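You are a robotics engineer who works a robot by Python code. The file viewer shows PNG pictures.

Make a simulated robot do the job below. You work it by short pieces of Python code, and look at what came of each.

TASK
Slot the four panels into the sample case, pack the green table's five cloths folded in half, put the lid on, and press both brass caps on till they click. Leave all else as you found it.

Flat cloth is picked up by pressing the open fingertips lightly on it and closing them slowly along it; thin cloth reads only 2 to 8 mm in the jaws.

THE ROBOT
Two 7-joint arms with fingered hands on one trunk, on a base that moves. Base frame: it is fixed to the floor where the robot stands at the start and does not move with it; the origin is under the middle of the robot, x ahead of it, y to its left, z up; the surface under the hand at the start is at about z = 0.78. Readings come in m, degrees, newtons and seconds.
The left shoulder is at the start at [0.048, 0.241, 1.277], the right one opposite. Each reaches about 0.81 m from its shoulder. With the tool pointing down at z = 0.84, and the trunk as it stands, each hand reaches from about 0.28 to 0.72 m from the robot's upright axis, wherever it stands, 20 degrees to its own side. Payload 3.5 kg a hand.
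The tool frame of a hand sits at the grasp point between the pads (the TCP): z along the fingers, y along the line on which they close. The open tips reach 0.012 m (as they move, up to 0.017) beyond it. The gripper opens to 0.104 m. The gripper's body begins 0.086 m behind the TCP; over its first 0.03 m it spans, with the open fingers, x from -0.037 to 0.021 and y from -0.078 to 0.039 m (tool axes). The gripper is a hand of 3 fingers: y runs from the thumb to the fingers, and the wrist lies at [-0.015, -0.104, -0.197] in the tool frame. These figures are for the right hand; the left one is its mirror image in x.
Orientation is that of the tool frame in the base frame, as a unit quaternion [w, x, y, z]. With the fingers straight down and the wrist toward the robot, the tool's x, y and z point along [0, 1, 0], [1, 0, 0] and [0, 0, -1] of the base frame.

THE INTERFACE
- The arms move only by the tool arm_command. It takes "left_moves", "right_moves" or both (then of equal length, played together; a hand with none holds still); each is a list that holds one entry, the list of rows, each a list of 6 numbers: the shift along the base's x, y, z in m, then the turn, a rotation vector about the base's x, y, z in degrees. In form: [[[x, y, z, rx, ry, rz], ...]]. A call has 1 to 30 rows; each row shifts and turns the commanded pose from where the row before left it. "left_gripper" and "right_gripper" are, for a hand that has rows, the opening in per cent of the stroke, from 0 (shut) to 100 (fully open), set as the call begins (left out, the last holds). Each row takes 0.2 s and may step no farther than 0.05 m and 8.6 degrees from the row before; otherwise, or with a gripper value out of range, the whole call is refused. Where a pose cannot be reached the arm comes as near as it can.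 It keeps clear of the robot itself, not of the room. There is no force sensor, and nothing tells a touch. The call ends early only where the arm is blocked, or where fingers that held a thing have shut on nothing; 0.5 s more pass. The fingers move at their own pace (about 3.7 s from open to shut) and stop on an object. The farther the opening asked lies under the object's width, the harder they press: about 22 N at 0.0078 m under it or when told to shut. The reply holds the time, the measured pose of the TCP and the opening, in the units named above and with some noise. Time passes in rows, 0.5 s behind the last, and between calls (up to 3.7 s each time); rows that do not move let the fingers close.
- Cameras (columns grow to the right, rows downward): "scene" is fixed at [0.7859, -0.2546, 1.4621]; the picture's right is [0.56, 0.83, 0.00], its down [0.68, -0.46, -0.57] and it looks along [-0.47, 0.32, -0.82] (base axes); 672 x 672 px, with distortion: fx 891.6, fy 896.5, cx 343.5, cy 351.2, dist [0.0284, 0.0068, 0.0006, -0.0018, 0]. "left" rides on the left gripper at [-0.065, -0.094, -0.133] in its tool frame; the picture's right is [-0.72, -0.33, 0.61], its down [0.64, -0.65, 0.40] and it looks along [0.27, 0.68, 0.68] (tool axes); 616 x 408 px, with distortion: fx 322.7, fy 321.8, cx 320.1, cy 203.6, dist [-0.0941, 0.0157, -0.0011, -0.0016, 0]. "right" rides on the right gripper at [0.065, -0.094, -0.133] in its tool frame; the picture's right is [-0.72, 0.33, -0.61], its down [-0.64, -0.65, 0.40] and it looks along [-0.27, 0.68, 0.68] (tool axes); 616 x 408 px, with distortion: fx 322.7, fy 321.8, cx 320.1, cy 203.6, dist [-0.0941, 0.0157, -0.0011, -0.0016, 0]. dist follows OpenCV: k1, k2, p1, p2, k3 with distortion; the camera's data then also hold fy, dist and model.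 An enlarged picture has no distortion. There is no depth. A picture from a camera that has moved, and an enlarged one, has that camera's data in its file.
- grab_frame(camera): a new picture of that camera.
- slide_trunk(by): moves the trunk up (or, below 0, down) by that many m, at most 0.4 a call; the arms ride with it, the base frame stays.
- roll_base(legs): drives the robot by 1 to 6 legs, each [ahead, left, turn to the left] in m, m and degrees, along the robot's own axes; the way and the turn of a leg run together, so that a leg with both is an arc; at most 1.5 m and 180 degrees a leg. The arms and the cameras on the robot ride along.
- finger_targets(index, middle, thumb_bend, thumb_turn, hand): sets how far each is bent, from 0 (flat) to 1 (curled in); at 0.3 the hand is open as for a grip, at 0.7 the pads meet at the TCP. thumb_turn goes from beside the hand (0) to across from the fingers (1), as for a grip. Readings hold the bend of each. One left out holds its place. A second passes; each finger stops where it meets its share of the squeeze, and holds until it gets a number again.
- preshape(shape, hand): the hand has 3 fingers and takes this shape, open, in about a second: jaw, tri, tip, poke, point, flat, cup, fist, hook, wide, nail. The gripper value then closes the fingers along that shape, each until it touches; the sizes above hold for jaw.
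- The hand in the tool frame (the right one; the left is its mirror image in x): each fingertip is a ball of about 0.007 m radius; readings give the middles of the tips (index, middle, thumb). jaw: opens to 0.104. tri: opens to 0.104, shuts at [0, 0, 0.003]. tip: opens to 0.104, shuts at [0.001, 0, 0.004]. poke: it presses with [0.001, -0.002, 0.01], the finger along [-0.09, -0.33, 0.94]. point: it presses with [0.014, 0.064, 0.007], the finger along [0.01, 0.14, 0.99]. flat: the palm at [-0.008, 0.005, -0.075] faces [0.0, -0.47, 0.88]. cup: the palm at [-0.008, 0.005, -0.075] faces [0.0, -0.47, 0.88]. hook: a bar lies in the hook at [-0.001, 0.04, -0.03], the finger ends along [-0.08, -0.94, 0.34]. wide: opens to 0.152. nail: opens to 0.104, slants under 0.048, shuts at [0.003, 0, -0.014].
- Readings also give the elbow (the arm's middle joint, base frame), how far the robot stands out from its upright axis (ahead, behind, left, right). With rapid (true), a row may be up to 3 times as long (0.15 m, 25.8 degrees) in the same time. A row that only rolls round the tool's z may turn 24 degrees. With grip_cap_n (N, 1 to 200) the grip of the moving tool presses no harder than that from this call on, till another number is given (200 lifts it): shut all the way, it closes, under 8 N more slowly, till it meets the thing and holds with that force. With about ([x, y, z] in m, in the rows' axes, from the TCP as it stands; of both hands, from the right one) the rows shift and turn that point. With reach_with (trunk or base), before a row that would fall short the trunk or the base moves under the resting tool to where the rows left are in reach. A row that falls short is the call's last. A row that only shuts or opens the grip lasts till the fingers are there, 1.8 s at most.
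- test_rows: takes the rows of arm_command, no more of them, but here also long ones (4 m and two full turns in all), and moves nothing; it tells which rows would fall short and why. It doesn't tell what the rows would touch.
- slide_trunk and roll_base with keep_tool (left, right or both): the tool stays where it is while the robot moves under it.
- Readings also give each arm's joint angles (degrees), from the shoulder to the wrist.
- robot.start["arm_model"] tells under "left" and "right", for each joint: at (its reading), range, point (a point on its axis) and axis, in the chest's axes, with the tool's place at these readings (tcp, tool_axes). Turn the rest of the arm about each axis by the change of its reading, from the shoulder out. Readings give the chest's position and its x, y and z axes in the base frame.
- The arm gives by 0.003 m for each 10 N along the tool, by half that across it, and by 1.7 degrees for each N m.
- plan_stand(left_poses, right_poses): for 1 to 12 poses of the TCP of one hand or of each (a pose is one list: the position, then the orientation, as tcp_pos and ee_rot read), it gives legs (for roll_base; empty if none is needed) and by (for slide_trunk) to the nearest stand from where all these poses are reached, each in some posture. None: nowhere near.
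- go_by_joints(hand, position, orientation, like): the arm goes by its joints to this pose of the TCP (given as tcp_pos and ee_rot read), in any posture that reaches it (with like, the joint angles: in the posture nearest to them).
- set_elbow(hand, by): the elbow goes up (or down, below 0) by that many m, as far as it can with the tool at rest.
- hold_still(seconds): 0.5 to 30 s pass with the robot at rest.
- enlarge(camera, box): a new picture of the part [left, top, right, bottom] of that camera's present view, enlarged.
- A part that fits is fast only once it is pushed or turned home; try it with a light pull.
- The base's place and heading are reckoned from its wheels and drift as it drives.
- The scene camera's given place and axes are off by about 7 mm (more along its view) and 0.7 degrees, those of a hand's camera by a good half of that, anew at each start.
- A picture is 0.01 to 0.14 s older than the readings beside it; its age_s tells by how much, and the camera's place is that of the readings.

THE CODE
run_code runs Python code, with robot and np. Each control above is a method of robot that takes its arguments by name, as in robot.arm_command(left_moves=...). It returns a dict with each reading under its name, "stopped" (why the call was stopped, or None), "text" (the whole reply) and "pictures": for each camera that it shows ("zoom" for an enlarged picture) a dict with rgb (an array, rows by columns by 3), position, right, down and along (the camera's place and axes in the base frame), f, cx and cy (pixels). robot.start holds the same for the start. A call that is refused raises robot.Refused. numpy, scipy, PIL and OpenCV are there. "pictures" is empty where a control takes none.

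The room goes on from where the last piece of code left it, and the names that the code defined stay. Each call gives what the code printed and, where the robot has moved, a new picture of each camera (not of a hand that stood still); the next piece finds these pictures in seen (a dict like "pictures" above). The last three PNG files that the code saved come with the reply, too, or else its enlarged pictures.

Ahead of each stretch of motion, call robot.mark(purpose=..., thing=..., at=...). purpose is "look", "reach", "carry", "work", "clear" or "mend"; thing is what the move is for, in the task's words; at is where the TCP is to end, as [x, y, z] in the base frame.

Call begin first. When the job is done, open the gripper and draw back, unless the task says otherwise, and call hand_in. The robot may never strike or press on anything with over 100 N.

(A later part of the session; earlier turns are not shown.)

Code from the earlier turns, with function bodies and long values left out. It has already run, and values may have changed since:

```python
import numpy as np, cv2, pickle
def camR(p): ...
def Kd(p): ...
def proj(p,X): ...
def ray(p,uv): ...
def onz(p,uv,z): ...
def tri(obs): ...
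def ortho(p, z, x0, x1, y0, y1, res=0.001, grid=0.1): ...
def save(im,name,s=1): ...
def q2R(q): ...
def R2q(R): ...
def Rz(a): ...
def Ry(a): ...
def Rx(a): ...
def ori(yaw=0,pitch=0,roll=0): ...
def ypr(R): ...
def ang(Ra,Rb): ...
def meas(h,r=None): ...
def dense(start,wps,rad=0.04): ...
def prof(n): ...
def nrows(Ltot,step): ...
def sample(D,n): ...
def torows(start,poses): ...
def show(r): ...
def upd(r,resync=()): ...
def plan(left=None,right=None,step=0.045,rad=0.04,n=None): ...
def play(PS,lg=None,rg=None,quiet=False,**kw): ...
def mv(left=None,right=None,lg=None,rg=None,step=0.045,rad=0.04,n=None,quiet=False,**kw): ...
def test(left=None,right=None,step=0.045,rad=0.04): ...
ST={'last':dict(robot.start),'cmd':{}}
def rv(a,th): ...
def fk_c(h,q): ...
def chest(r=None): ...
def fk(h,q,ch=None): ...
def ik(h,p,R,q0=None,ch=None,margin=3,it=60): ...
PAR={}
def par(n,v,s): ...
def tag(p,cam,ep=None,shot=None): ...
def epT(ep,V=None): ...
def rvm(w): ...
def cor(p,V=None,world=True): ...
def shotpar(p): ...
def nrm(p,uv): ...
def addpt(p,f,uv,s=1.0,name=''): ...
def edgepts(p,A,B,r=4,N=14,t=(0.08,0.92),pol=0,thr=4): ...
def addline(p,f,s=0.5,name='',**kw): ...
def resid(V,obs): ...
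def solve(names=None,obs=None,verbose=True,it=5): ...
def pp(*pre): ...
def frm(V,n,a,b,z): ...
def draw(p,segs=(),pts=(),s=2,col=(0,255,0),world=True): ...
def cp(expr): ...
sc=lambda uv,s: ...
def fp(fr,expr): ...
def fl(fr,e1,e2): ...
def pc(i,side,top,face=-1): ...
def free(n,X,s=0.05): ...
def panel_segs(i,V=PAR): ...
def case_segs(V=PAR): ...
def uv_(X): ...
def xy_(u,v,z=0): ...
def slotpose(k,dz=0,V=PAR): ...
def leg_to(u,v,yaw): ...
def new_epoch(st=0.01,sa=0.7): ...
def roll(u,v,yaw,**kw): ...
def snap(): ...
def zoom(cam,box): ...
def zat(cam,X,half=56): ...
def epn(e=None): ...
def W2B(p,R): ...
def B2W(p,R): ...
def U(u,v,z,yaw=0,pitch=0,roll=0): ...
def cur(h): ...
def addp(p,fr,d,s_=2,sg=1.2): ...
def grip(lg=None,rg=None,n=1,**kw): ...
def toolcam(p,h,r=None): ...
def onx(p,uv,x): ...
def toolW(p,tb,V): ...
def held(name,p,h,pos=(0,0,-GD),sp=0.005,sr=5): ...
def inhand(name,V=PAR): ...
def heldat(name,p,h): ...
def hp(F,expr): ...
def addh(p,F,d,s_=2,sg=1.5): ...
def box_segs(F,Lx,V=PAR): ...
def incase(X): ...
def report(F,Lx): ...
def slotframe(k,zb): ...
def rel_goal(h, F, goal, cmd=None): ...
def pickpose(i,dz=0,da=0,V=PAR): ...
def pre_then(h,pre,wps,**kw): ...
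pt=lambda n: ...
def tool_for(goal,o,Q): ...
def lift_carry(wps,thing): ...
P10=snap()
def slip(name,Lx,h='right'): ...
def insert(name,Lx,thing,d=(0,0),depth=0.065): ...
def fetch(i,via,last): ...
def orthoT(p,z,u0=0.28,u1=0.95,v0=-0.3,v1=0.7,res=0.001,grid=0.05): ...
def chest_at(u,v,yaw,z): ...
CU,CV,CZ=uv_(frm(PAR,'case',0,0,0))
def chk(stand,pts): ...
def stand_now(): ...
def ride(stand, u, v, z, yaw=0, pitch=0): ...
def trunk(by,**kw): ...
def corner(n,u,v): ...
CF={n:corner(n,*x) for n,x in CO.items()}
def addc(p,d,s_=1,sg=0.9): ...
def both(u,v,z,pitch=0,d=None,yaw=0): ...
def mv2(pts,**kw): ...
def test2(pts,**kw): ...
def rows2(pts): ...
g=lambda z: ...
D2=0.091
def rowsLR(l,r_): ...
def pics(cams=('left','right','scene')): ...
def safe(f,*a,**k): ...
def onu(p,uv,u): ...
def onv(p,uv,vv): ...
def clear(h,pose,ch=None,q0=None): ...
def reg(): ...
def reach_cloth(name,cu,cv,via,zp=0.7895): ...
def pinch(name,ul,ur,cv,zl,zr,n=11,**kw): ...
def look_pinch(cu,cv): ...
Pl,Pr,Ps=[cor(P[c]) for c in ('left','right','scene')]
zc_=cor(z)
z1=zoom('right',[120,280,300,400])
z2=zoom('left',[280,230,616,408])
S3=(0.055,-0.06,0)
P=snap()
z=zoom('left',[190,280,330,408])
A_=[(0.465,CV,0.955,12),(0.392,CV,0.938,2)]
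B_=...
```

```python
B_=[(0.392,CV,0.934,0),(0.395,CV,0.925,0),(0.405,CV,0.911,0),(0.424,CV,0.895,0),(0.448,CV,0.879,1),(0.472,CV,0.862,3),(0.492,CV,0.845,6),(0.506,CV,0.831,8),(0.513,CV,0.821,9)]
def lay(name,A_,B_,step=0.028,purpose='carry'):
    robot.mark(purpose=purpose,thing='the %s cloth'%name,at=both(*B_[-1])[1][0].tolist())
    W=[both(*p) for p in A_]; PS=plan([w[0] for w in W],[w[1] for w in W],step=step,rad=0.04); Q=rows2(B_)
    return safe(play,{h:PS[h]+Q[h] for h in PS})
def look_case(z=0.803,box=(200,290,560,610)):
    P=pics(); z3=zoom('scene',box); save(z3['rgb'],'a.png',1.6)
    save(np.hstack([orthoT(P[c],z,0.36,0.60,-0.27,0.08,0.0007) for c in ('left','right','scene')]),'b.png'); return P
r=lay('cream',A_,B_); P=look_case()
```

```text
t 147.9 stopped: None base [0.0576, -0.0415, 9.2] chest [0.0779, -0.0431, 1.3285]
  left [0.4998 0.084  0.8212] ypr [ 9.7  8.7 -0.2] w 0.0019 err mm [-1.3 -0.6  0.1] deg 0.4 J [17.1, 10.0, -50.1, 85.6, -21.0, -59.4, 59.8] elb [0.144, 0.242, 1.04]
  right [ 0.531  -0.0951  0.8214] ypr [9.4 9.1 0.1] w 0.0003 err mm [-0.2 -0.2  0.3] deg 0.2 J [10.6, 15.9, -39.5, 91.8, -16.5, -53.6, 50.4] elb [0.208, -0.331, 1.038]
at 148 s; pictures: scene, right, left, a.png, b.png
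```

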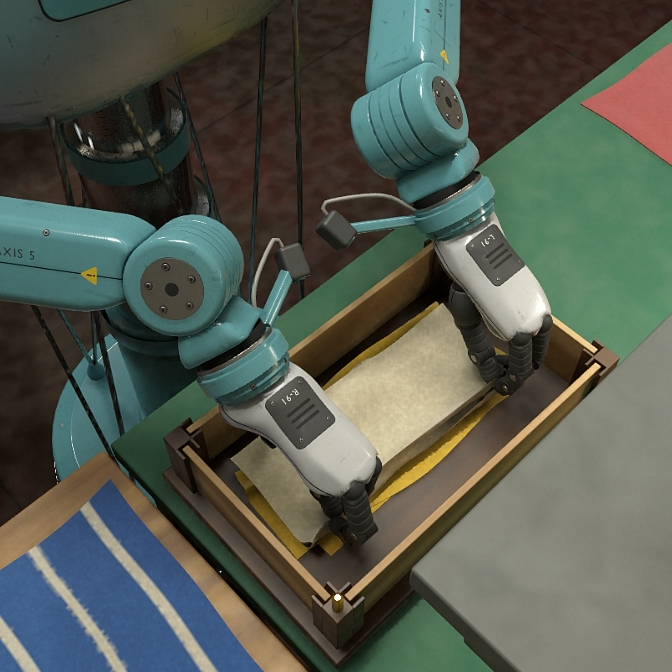

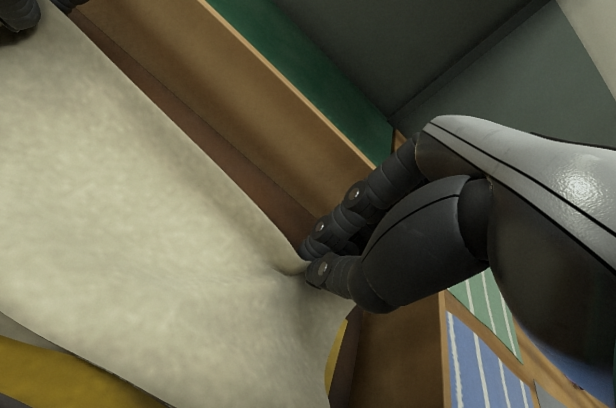

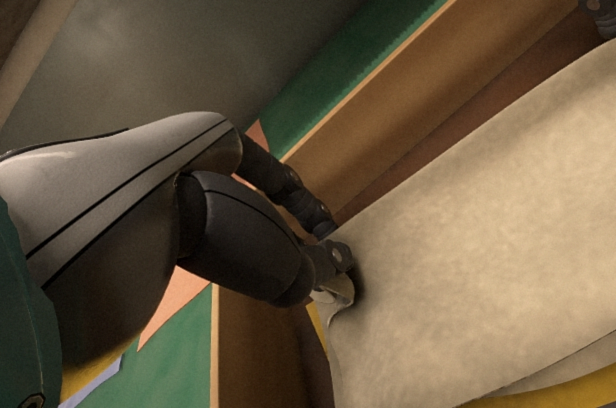

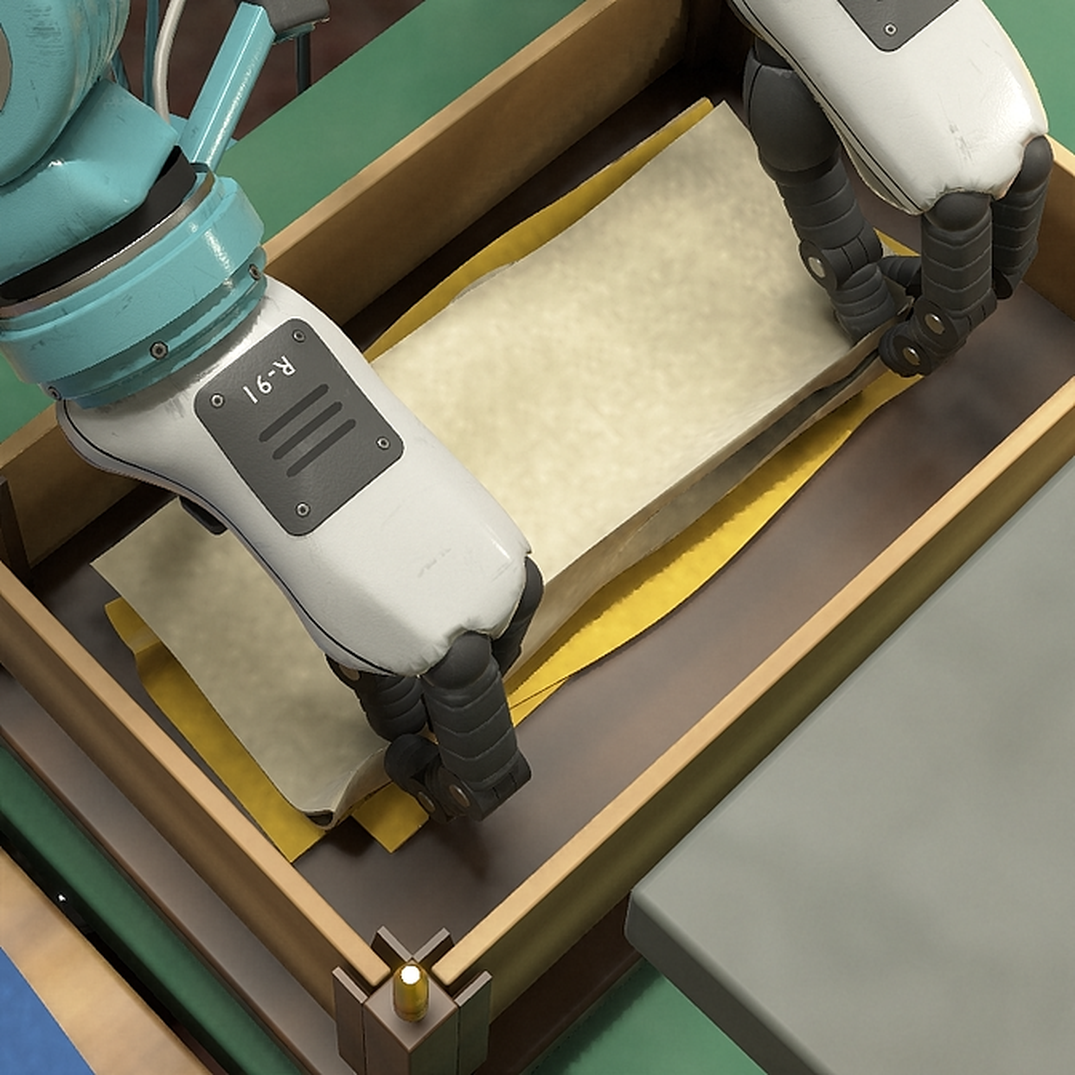

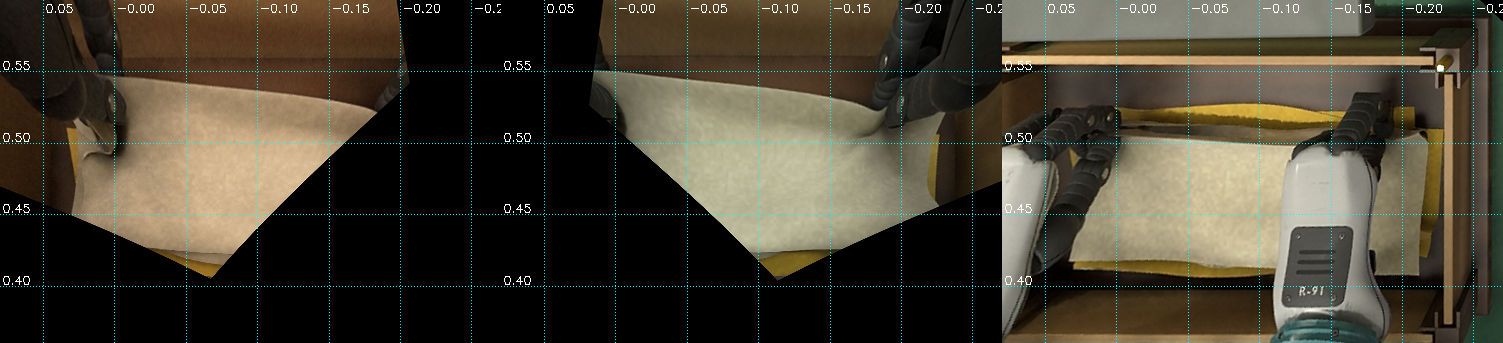

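```python
robot.mark(purpose='clear',thing='the cream cloth',at=both(0.48,CV,0.93)[1][0].tolist())
r=safe(play,rows2([(0.512,CV,0.821,9),(0.511,CV,0.821,9),(0.511,CV,0.824,9),(0.512,CV,0.834,9),(0.513,CV,0.855,8),(0.505,CV,0.885,6),(0.492,CV,0.915,4),(0.485,CV,0.93,3)]),lg=22,rg=22)
P=look_case(0.806)
```

```text
t 150.1 stopped: None base [0.0576, -0.0414, 9.2] chest [0.078, -0.043, 1.3289]
  left [0.4726 0.0803 0.9301] ypr [9.7 3.2 0.1] w 0.0242 err mm [-0.9  0.3 -0. ] deg 0.3 J [19.4, 11.7, -47.3, 109.4, -9.9, -85.2, 48.7] elb [0.154, 0.254, 1.046]
  right [ 0.5021 -0.0997  0.9297] ypr [9.3 3.  0.2] w 0.0229 err mm [-1.4 -0.2 -0.4] deg 0.2 J [13.6, 19.0, -37.5, 115.6, -4.1, -81.3, 41.8] elb [0.225, -0.346, 1.046]
at 150 s; pictures: scene, right, left, a.png, b.png
```

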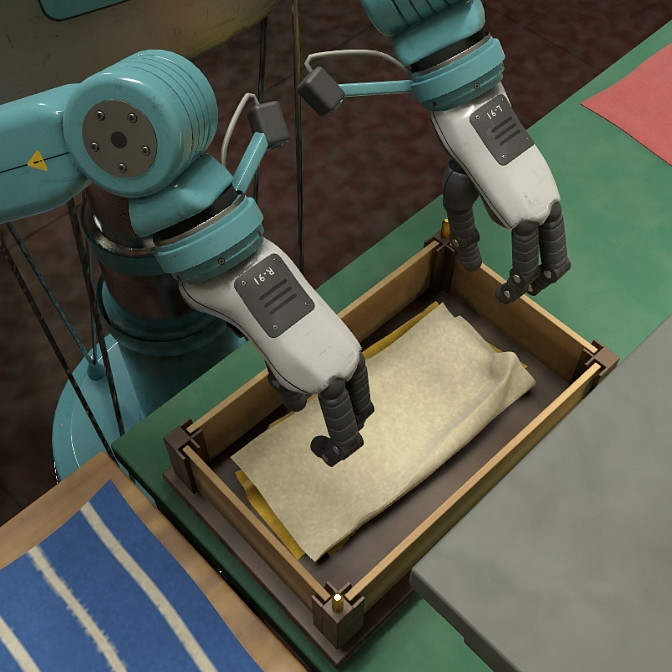

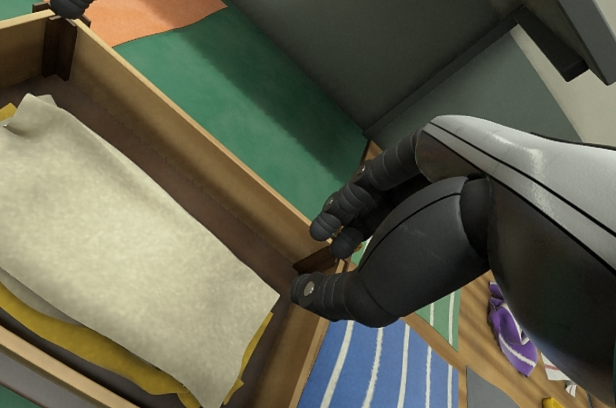

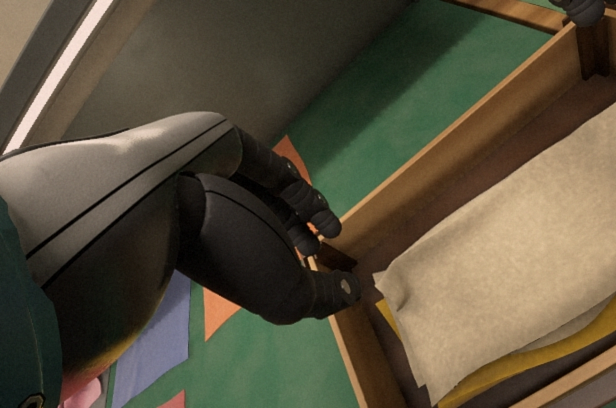

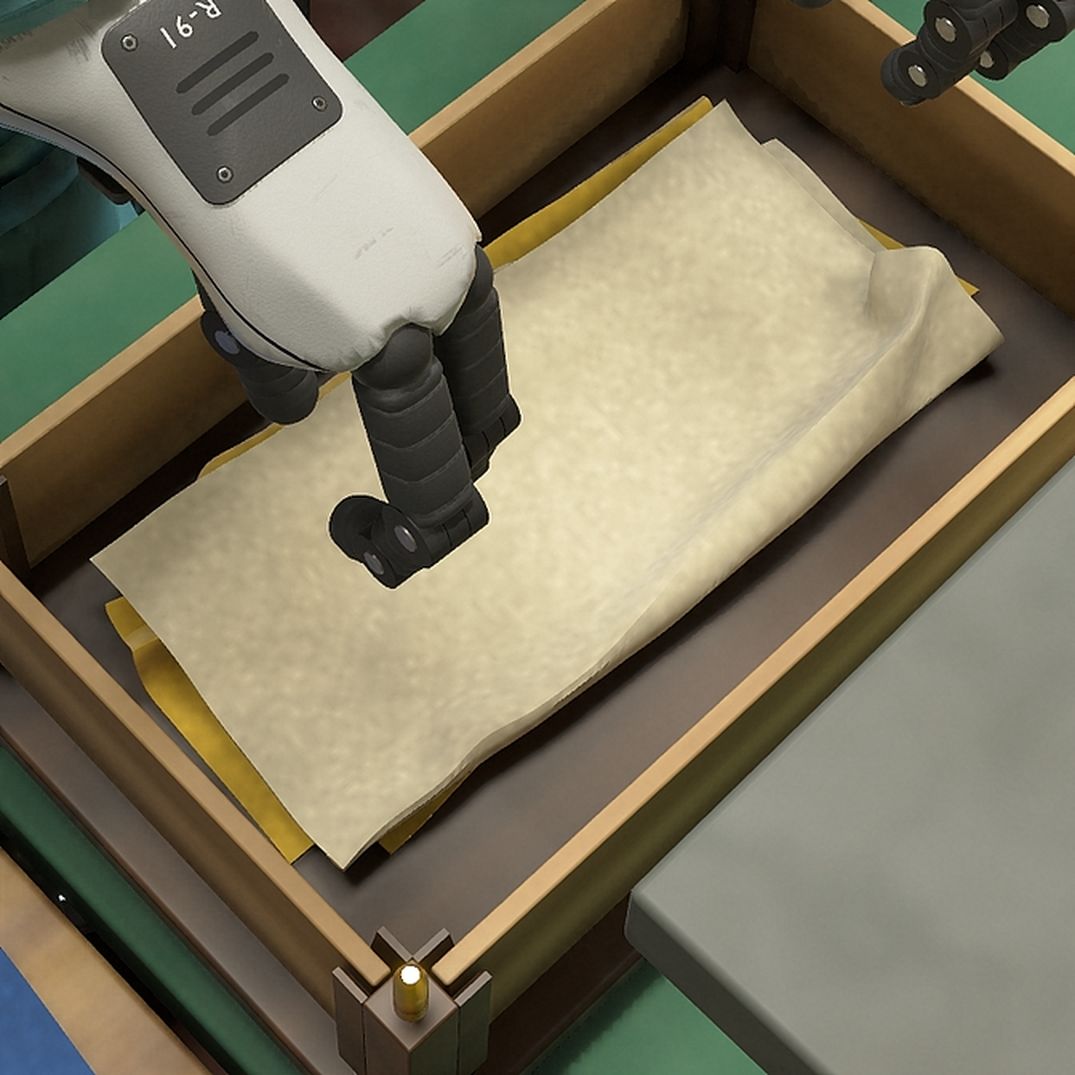

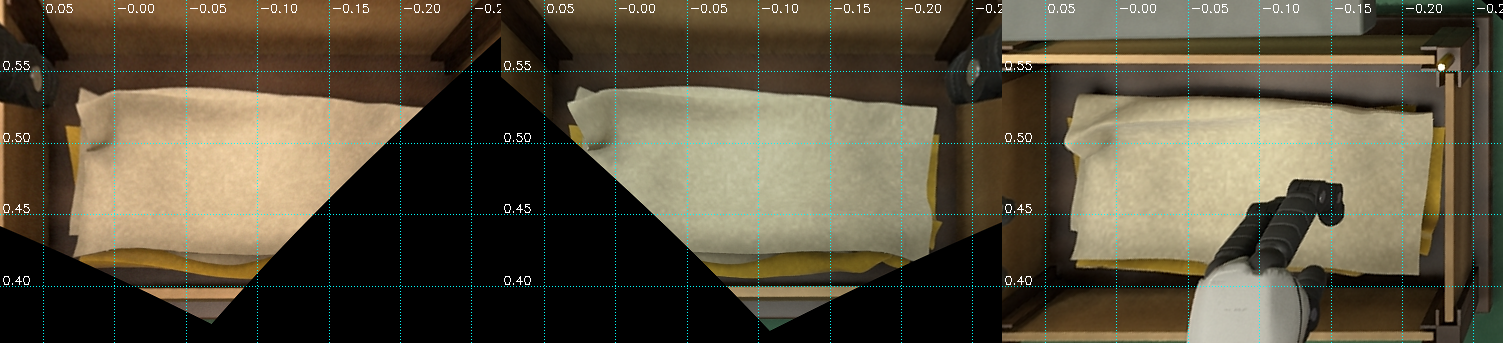

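```python
cu,cv=0.4545,0.487; S4=(0.055,0.42,0)
robot.mark(purpose='reach',thing='the red cloth',at=both(cu,cv,0.90)[1][0].tolist())
r=mv([ride(S4,cu+0.005,cv+D2,0.905)],[ride(S4,cu+0.005,cv-D2,0.905)],lg=60,rg=60,step=0.025,quiet=True) if False else None
r=roll(*S4)
W=both(cu+0.005,cv,0.85); r=mv([W[0]],[W[1]],lg=60,rg=60,step=0.03)
```

```text
leg [-0.001  0.474  0.303]
t 153.2 stopped: None base [-0.0171, 0.4071, 10.1] chest [0.0002, 0.4086, 1.3289]
  left [0.3941 0.5349 0.93  ] ypr [10.1  3.2  0.1] w 0.0242 err mm [0. 0. 0.] deg 0.0 J [19.4, 11.7, -47.3, 109.4, -9.9, -85.1, 48.7] elb [0.075, 0.706, 1.046]
  right [0.4257 0.3554 0.9307] ypr [9.8 3.  0.1] w 0.0229 err mm [0. 0. 0.] deg 0.0 J [13.7, 19.0, -37.4, 115.6, -4.0, -81.4, 41.8] elb [0.151, 0.107, 1.047]
[]
base uv [0.0524 0.4041 0.    ] 0.29999999999999893 [0.48, 0.24, 0.35, 0.39]
t 155.0 stopped: None base [-0.0172, 0.4075, 10.1] chest [0.0002, 0.4087, 1.3294]
  left [0.3527 0.6488 0.8496] ypr [ 9.7 -0.  -0.3] w 0.0608 err mm [ 0.3  0.1 -0.5] deg 0.4 J [8.7, 29.5, -39.5, 107.8, 0.0, -65.7, 47.9] elb [0.006, 0.788, 1.061]
  right [0.3826 0.4698 0.8498] ypr [ 9.7 -0.   0. ] w 0.0608 err mm [ 0.1  0.6 -0.3] deg 0.2 J [16.2, 3.6, -51.8, 92.2, -16.9, -75.0, 54.5] elb [0.146, 0.193, 1.038]
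at 155 s; pictures: scene, right, left
```

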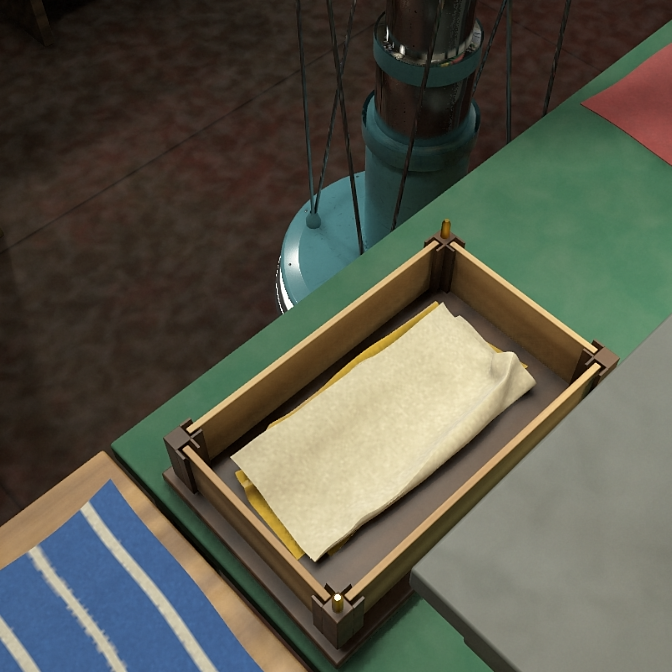

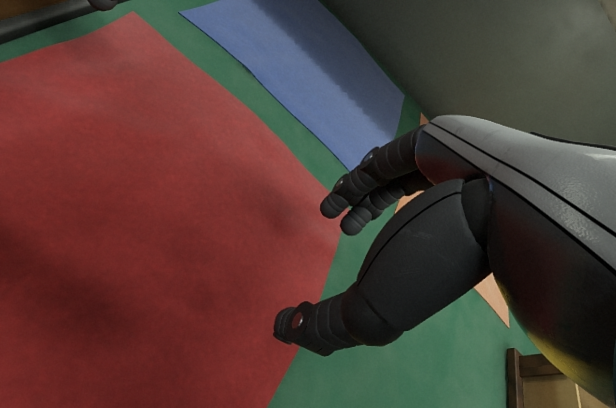

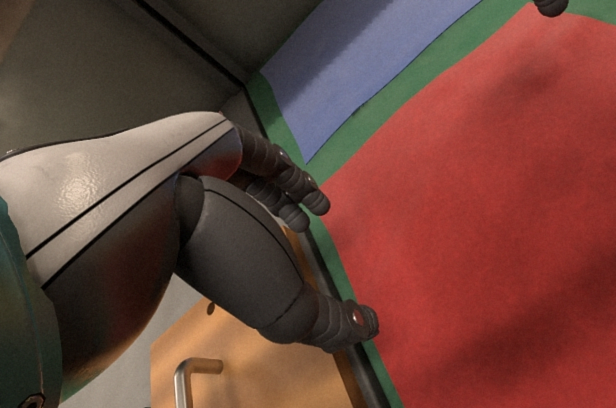

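```python
P=snap()
addc(P['right'],{'rFL':(133,11.5),'bNL':(178,12.5),'bFR':(405,95),'oFL':(420,112),'oNR':(509,326)}); addc(P['left'],{'bNL':(306,165),'bFL':(259,70)})
reg()
save(np.hstack([orthoT(p,PAR['zc'],0.28,0.66,0.32,0.66,0.0008) for p in (P['left'],P['right'],P10['right'])]),'a.png'); print(cur('left'),cur('right'))
```

```text
rms 1.29 n 7
e5_x=0.0029(0.0014), e5_y=0.0067(0.0009), e5_z=-0.0001(0.0003), e5_a=-0.0296(0.1666)
(array([0.462 , 0.5854, 0.85  ]), array([-0.3268, -0.    ,  0.    ])) (array([0.461 , 0.4034, 0.85  ]), array([-0.3268, -0.    ,  0.    ]))
at 155 s; pictures: a.png
```

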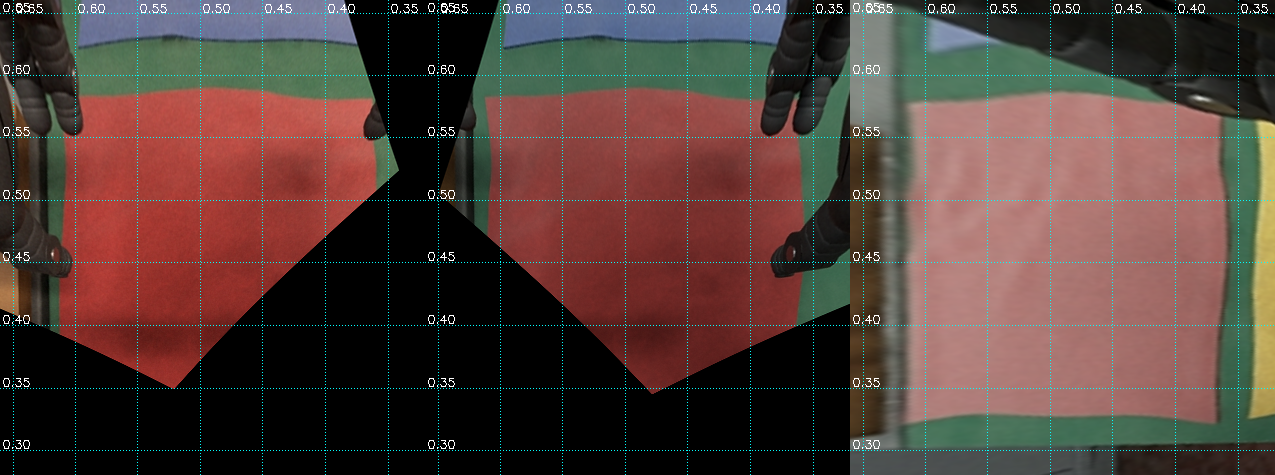

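```python
cu,cv=0.4585,0.486; PT=-0.7
def touch(name,cu,cv,first=(0.835,0.815,0.80)):
    robot.mark(purpose='reach',thing='the %s cloth'%name,at=both(cu,cv,0.7905)[1][0].tolist())
    r=play(rows2([(cu,cv,z,PT) for z in tuple(first)+(0.7935,0.7903)])); return [meas(h)[0][2] for h in ('left','right')]
def pinch(name,ul,ur,cv,zl,zr,n=11,**kw):
    robot.mark(purpose='work',thing='the %s cloth'%name,at=U(ur,cv-D2,zr)[0].tolist())
    r=safe(play,rowsLR([(ul,cv+D2,zl,0,PT)]*n,[(ur,cv-D2,zr,0,PT)]*n),lg=0,rg=0,**kw)
    print(ST['last']['left_fingertips'],ST['last']['right_fingertips'])
zl,zr=touch('red',cu,cv)
if min(zl,zr)>0.7910 and max(zl,zr)<0.7945:
    pinch('red',cu,cu,cv,zl-0.0027,zr-0.0029); P=look_pinch(cu,cv)
```

```text
t 156.5 stopped: None base [-0.0172, 0.4075, 10.1] chest [-0.0004, 0.4084, 1.3295]
  left [0.351  0.6403 0.7917] ypr [ 9.7 -0.6 -0. ] w 0.0605 err mm [0.6 0.5 1.3] deg 0.2 J [7.9, 25.0, -41.2, 95.6, -4.8, -56.5, 49.4] elb [0.006, 0.766, 1.05]
  right [0.3821 0.4604 0.7926] ypr [ 9.7 -0.3  0. ] w 0.0608 err mm [ 0.6 -0.1  2.2] deg 0.4 J [14.9, 3.4, -51.6, 81.3, -19.0, -64.3, 58.2] elb [0.139, 0.193, 1.036]
t 159.1 stopped: None base [-0.0172, 0.4074, 10.1] chest [-0.0002, 0.4084, 1.3294]
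  left [0.3515 0.6398 0.79  ] ypr [ 9.7 -0.5 -0.1] w 0.0301 err mm [1.1 0.  0.9] deg 0.3 J [7.9, 24.8, -41.2, 95.2, -5.0, -56.2, 49.5] elb [0.006, 0.765, 1.05]
  right [0.3825 0.4618 0.7932] ypr [ 9.7 -0.2  0.1] w 0.0295 err mm [1.  1.3 3.4] deg 0.5 J [15.0, 3.3, -51.6, 81.3, -19.0, -64.3, 58.2] elb [0.139, 0.194, 1.036]
[[-0.006, 0.0135, 0.0015], [0.0116, 0.0279, 0.002], [-0.0021, 0.0044, -0.0044]] [[0.0054, 0.0322, 0.0043], [-0.0116, 0.0267, 0.0036], [0.0003, -0.0185, 0.0034]]
at 160 s; pictures: scene, right, left, a.png, b.png
```

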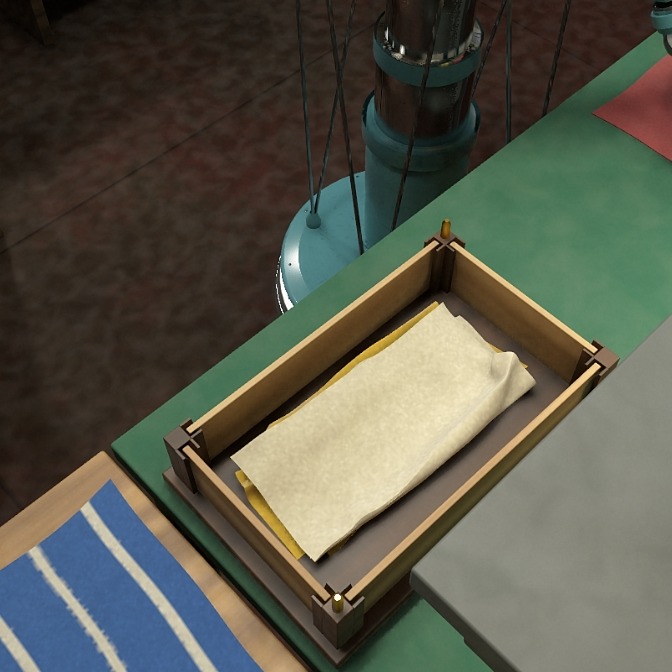

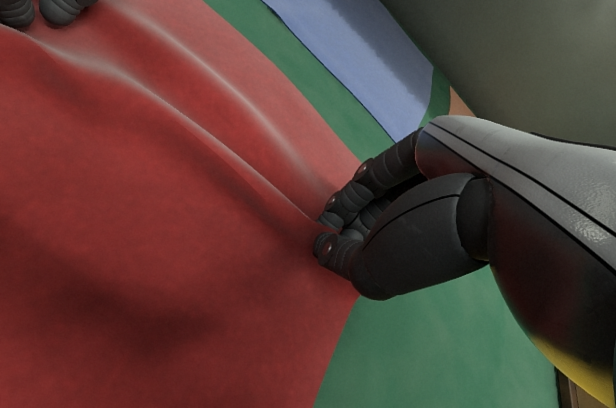

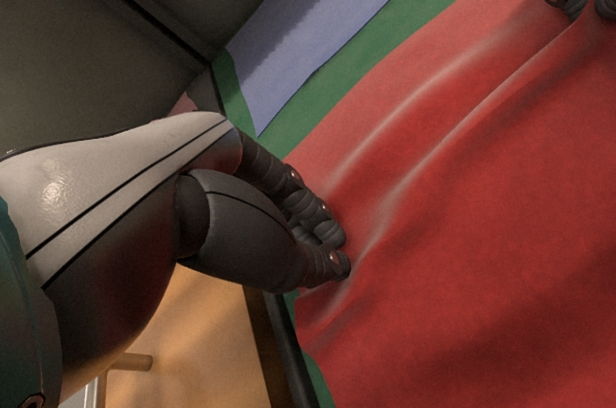

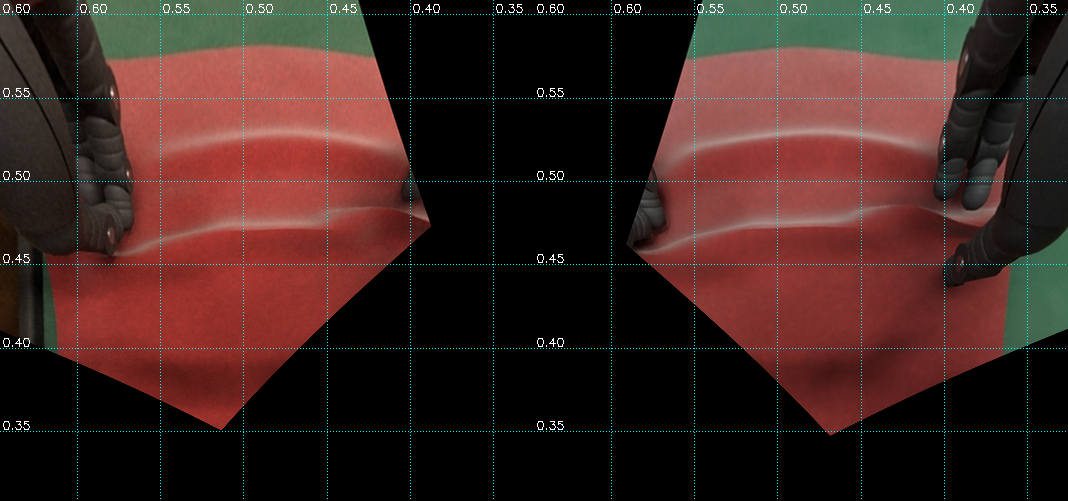

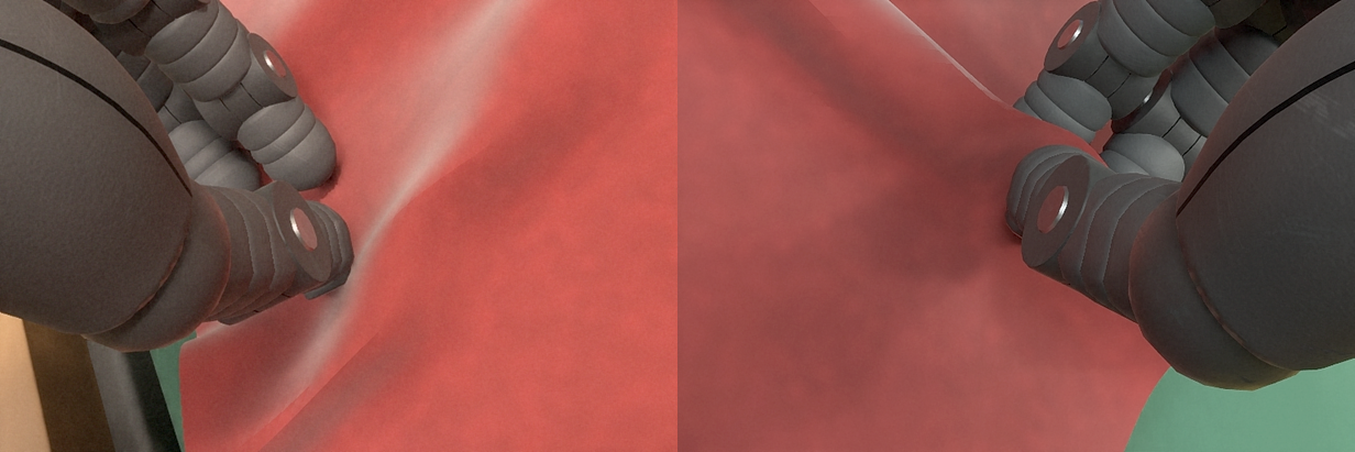

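```python
r=robot.hold_still(seconds=0.5); upd(r); show(r); print(r['left_fingertips'],r['right_fingertips'],r['left_bend'],r['right_bend']); P=look_pinch(cu,cv)
save(orthoT(P['scene'],PAR['zc'],0.28,0.5,0.3,0.55,0.0006),'c.png')
```

```text
t 160.8 stopped: None base [-0.0172, 0.4075, 10.1] chest [-0.0005, 0.4085, 1.3294]
  left [0.3525 0.6406 0.7926] ypr [ 9.7 -0.4 -0. ] w 0.0 err mm [2.1 0.8 3.5] deg 0.3 J [8.0, 25.0, -41.1, 95.6, -4.8, -56.4, 49.4] elb [0.007, 0.766, 1.05]
  right [0.3813 0.4613 0.7916] ypr [ 9.7 -0.4 -0. ] w 0.0139 err mm [-0.2  0.8  1.8] deg 0.3 J [14.9, 3.3, -51.6, 81.1, -19.0, -64.1, 58.2] elb [0.139, 0.194, 1.036]
[[-0.0061, 0.0076, 0.0049], [0.0113, 0.016, 0.004], [0.0006, -0.0023, 0.0028]] [[0.0061, 0.0185, 0.0027], [-0.0101, 0.015, 0.003], [0.0017, 0.007, -0.0032]] [0.66, 0.63, 0.7, 1.0] [0.62, 0.65, 0.78, 1.0]
at 161 s; pictures: scene, left, a.png, b.png, c.png
```

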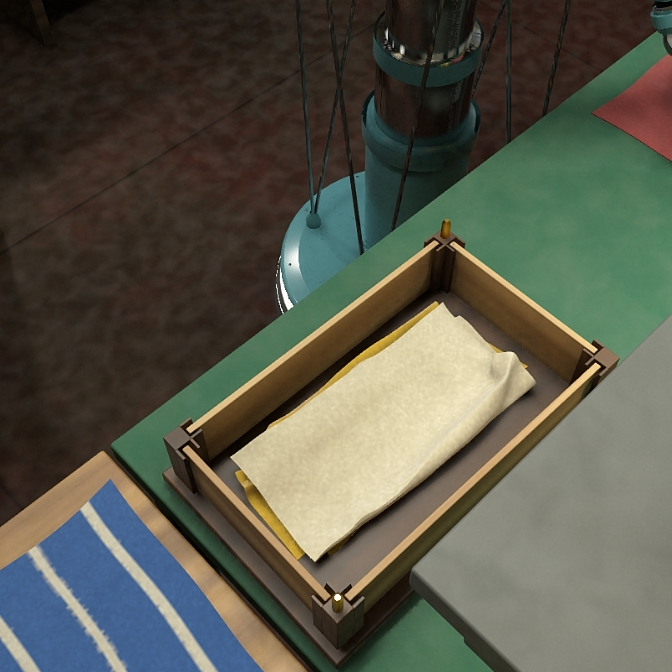

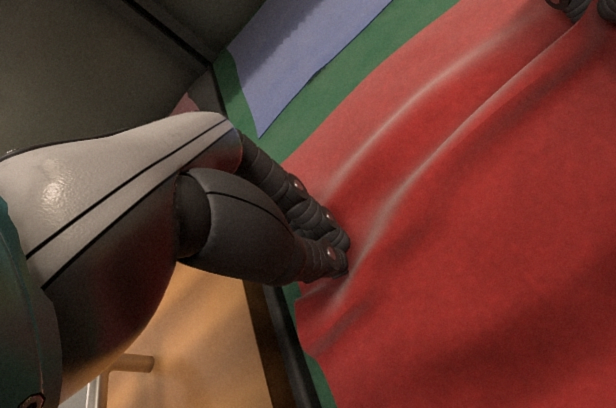

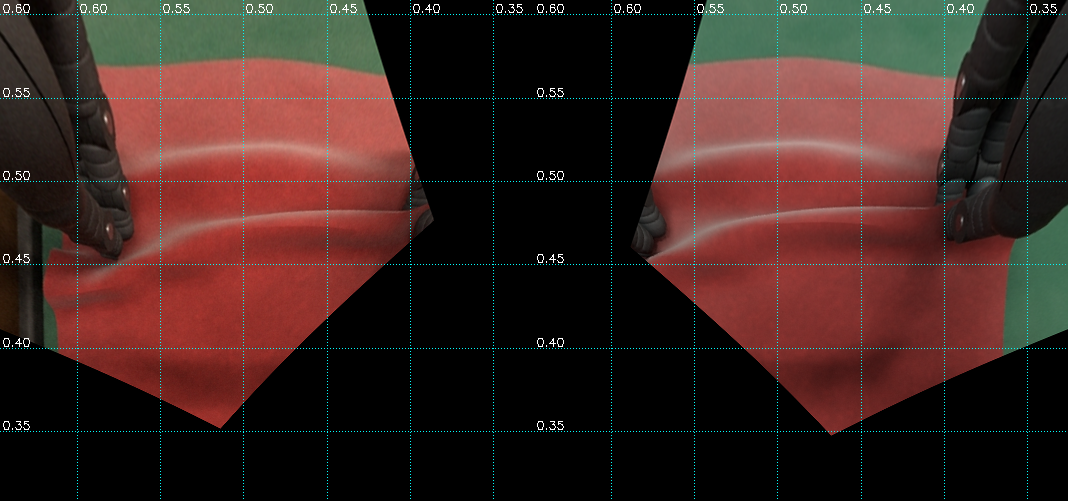

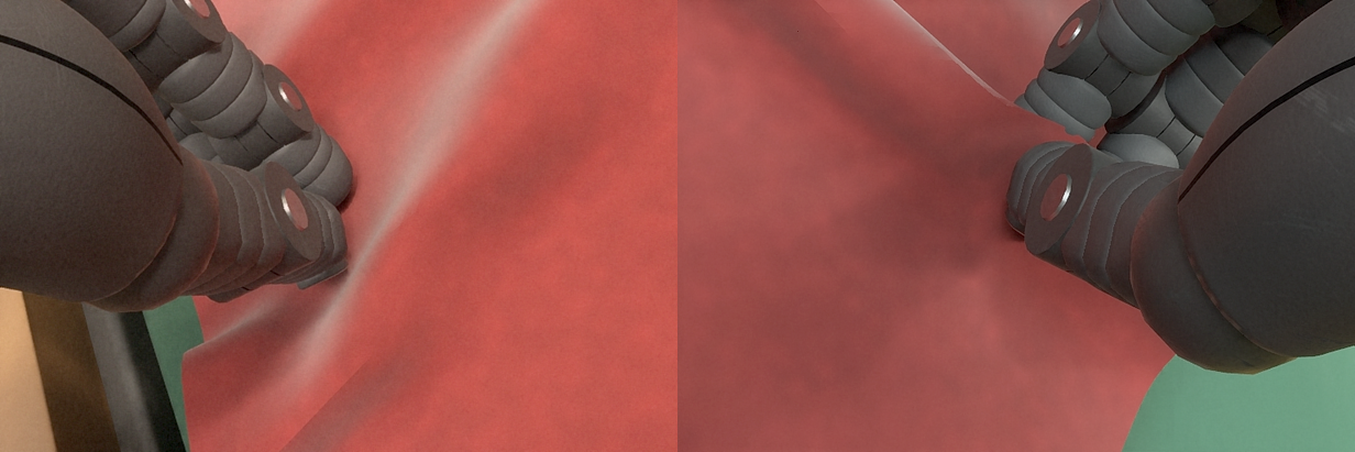

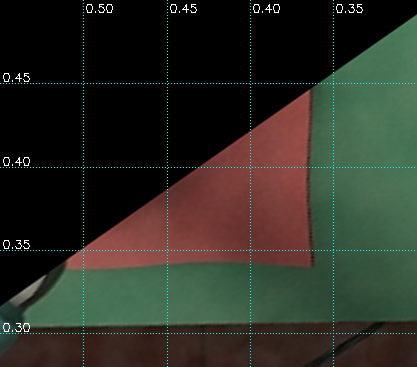

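```python
cu=0.461; PT=0.2
robot.mark(purpose='mend',thing='the red cloth',at=both(cu,cv,0.791)[1][0].tolist())
r=safe(play,rows2([(0.459,cv,z,0) for z in (0.794,0.798,0.803,0.807,0.809)]+[(cu,cv,z,PT) for z in (0.809,0.809,0.806,0.801,0.796,0.7925,0.7908)]),lg=50,rg=50)
print(ST['last']['left_fingertips'],ST['last']['right_fingertips']); P=look_pinch(cu,cv)
```

```text
t 163.7 stopped: None base [-0.0172, 0.4075, 10.1] chest [-0.0002, 0.4085, 1.3292]
  left [0.3529 0.6404 0.7919] ypr [ 9.7 -0.1 -0.1] w 0.0512 err mm [0.  0.2 1. ] deg 0.3 J [8.3, 25.3, -41.9, 95.5, -5.2, -56.2, 50.5] elb [0.007, 0.767, 1.051]
  right [0.3838 0.4616 0.7927] ypr [9.7 0.2 0.1] w 0.0505 err mm [-0.2  0.7  1.8] deg 0.2 J [14.8, 3.3, -51.4, 81.2, -19.5, -63.7, 58.2] elb [0.138, 0.194, 1.036]
[[-0.0053, 0.0329, 0.004], [0.0111, 0.0331, 0.0045], [-0.0009, -0.0333, 0.0033]] [[0.0063, 0.0332, 0.0041], [-0.0113, 0.0325, 0.0044], [-0.0009, -0.0338, 0.0021]]
at 164 s; pictures: scene, right, left, a.png, b.png
```

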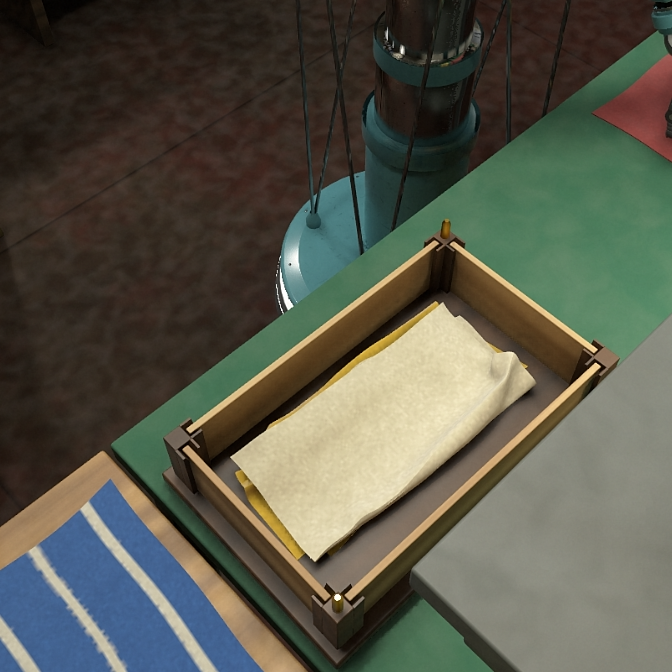

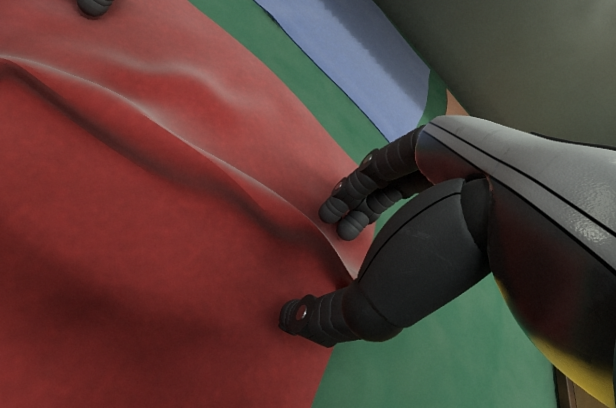

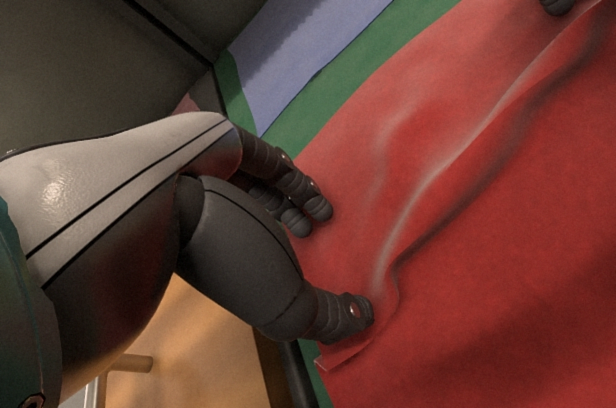

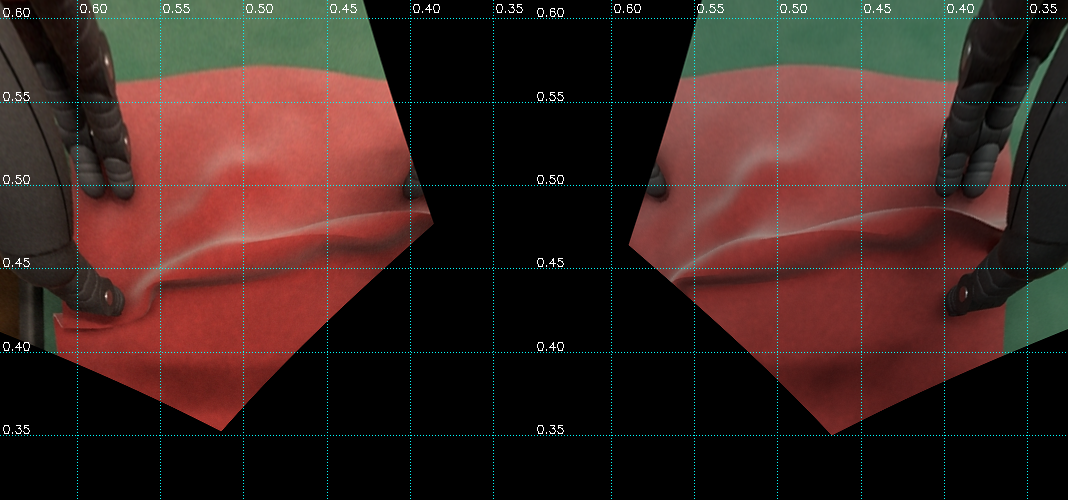

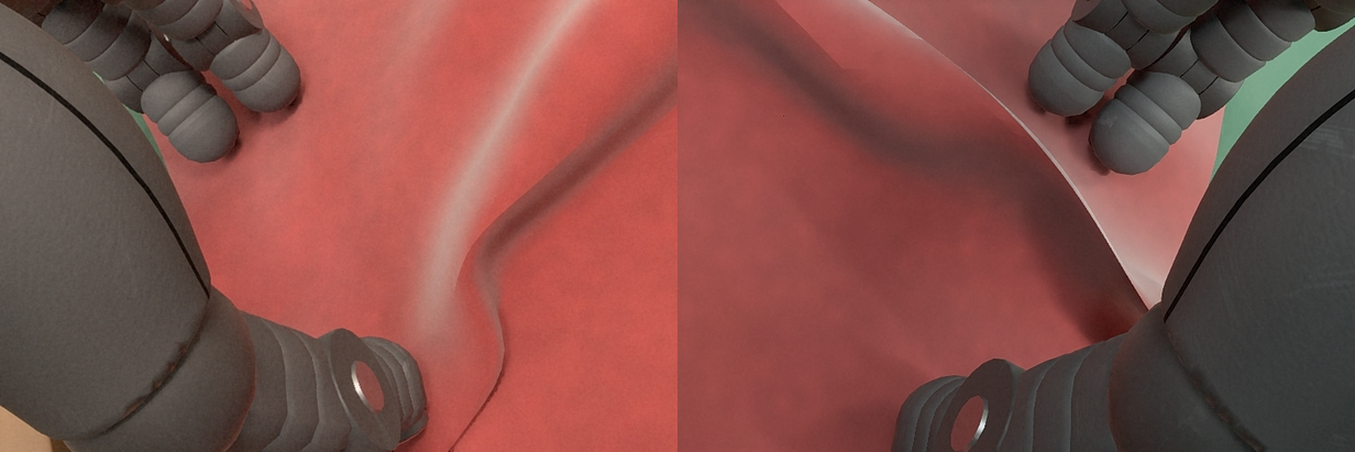

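```python
robot.mark(purpose='mend',thing='the red cloth',at=U(0.488,cv+D2,0.793)[0].tolist())
r=safe(play,{'left':[U(u,cv+D2,z,0,p) for u,z,p in ((0.461,0.7925,-3),(0.462,0.7935,-6),(0.469,0.7935,-6),(0.478,0.7935,-6),(0.486,0.7935,-6),(0.49,0.7935,-6))]})
P=look_pinch(cu,cv)
```

```text
t 165.4 stopped: None base [-0.0172, 0.4075, 10.1] chest [-0.0004, 0.4083, 1.3291]
  left [0.3809 0.6447 0.795 ] ypr [ 9.7 -6.1 -0.1] w 0.0521 err mm [-0.6 -0.5  1.4] deg 0.2 J [16.3, 22.9, -41.8, 88.6, 5.2, -60.4, 43.9] elb [0.048, 0.762, 1.056]
  right [0.3835 0.4615 0.7927] ypr [9.9 0.2 0.1] w 0.0521 err mm [-0.5  0.6  1.8] deg 0.2 J [14.7, 3.3, -51.4, 81.2, -19.6, -63.6, 58.1] elb [0.138, 0.193, 1.036]
at 166 s; pictures: scene, left, a.png, b.png
```

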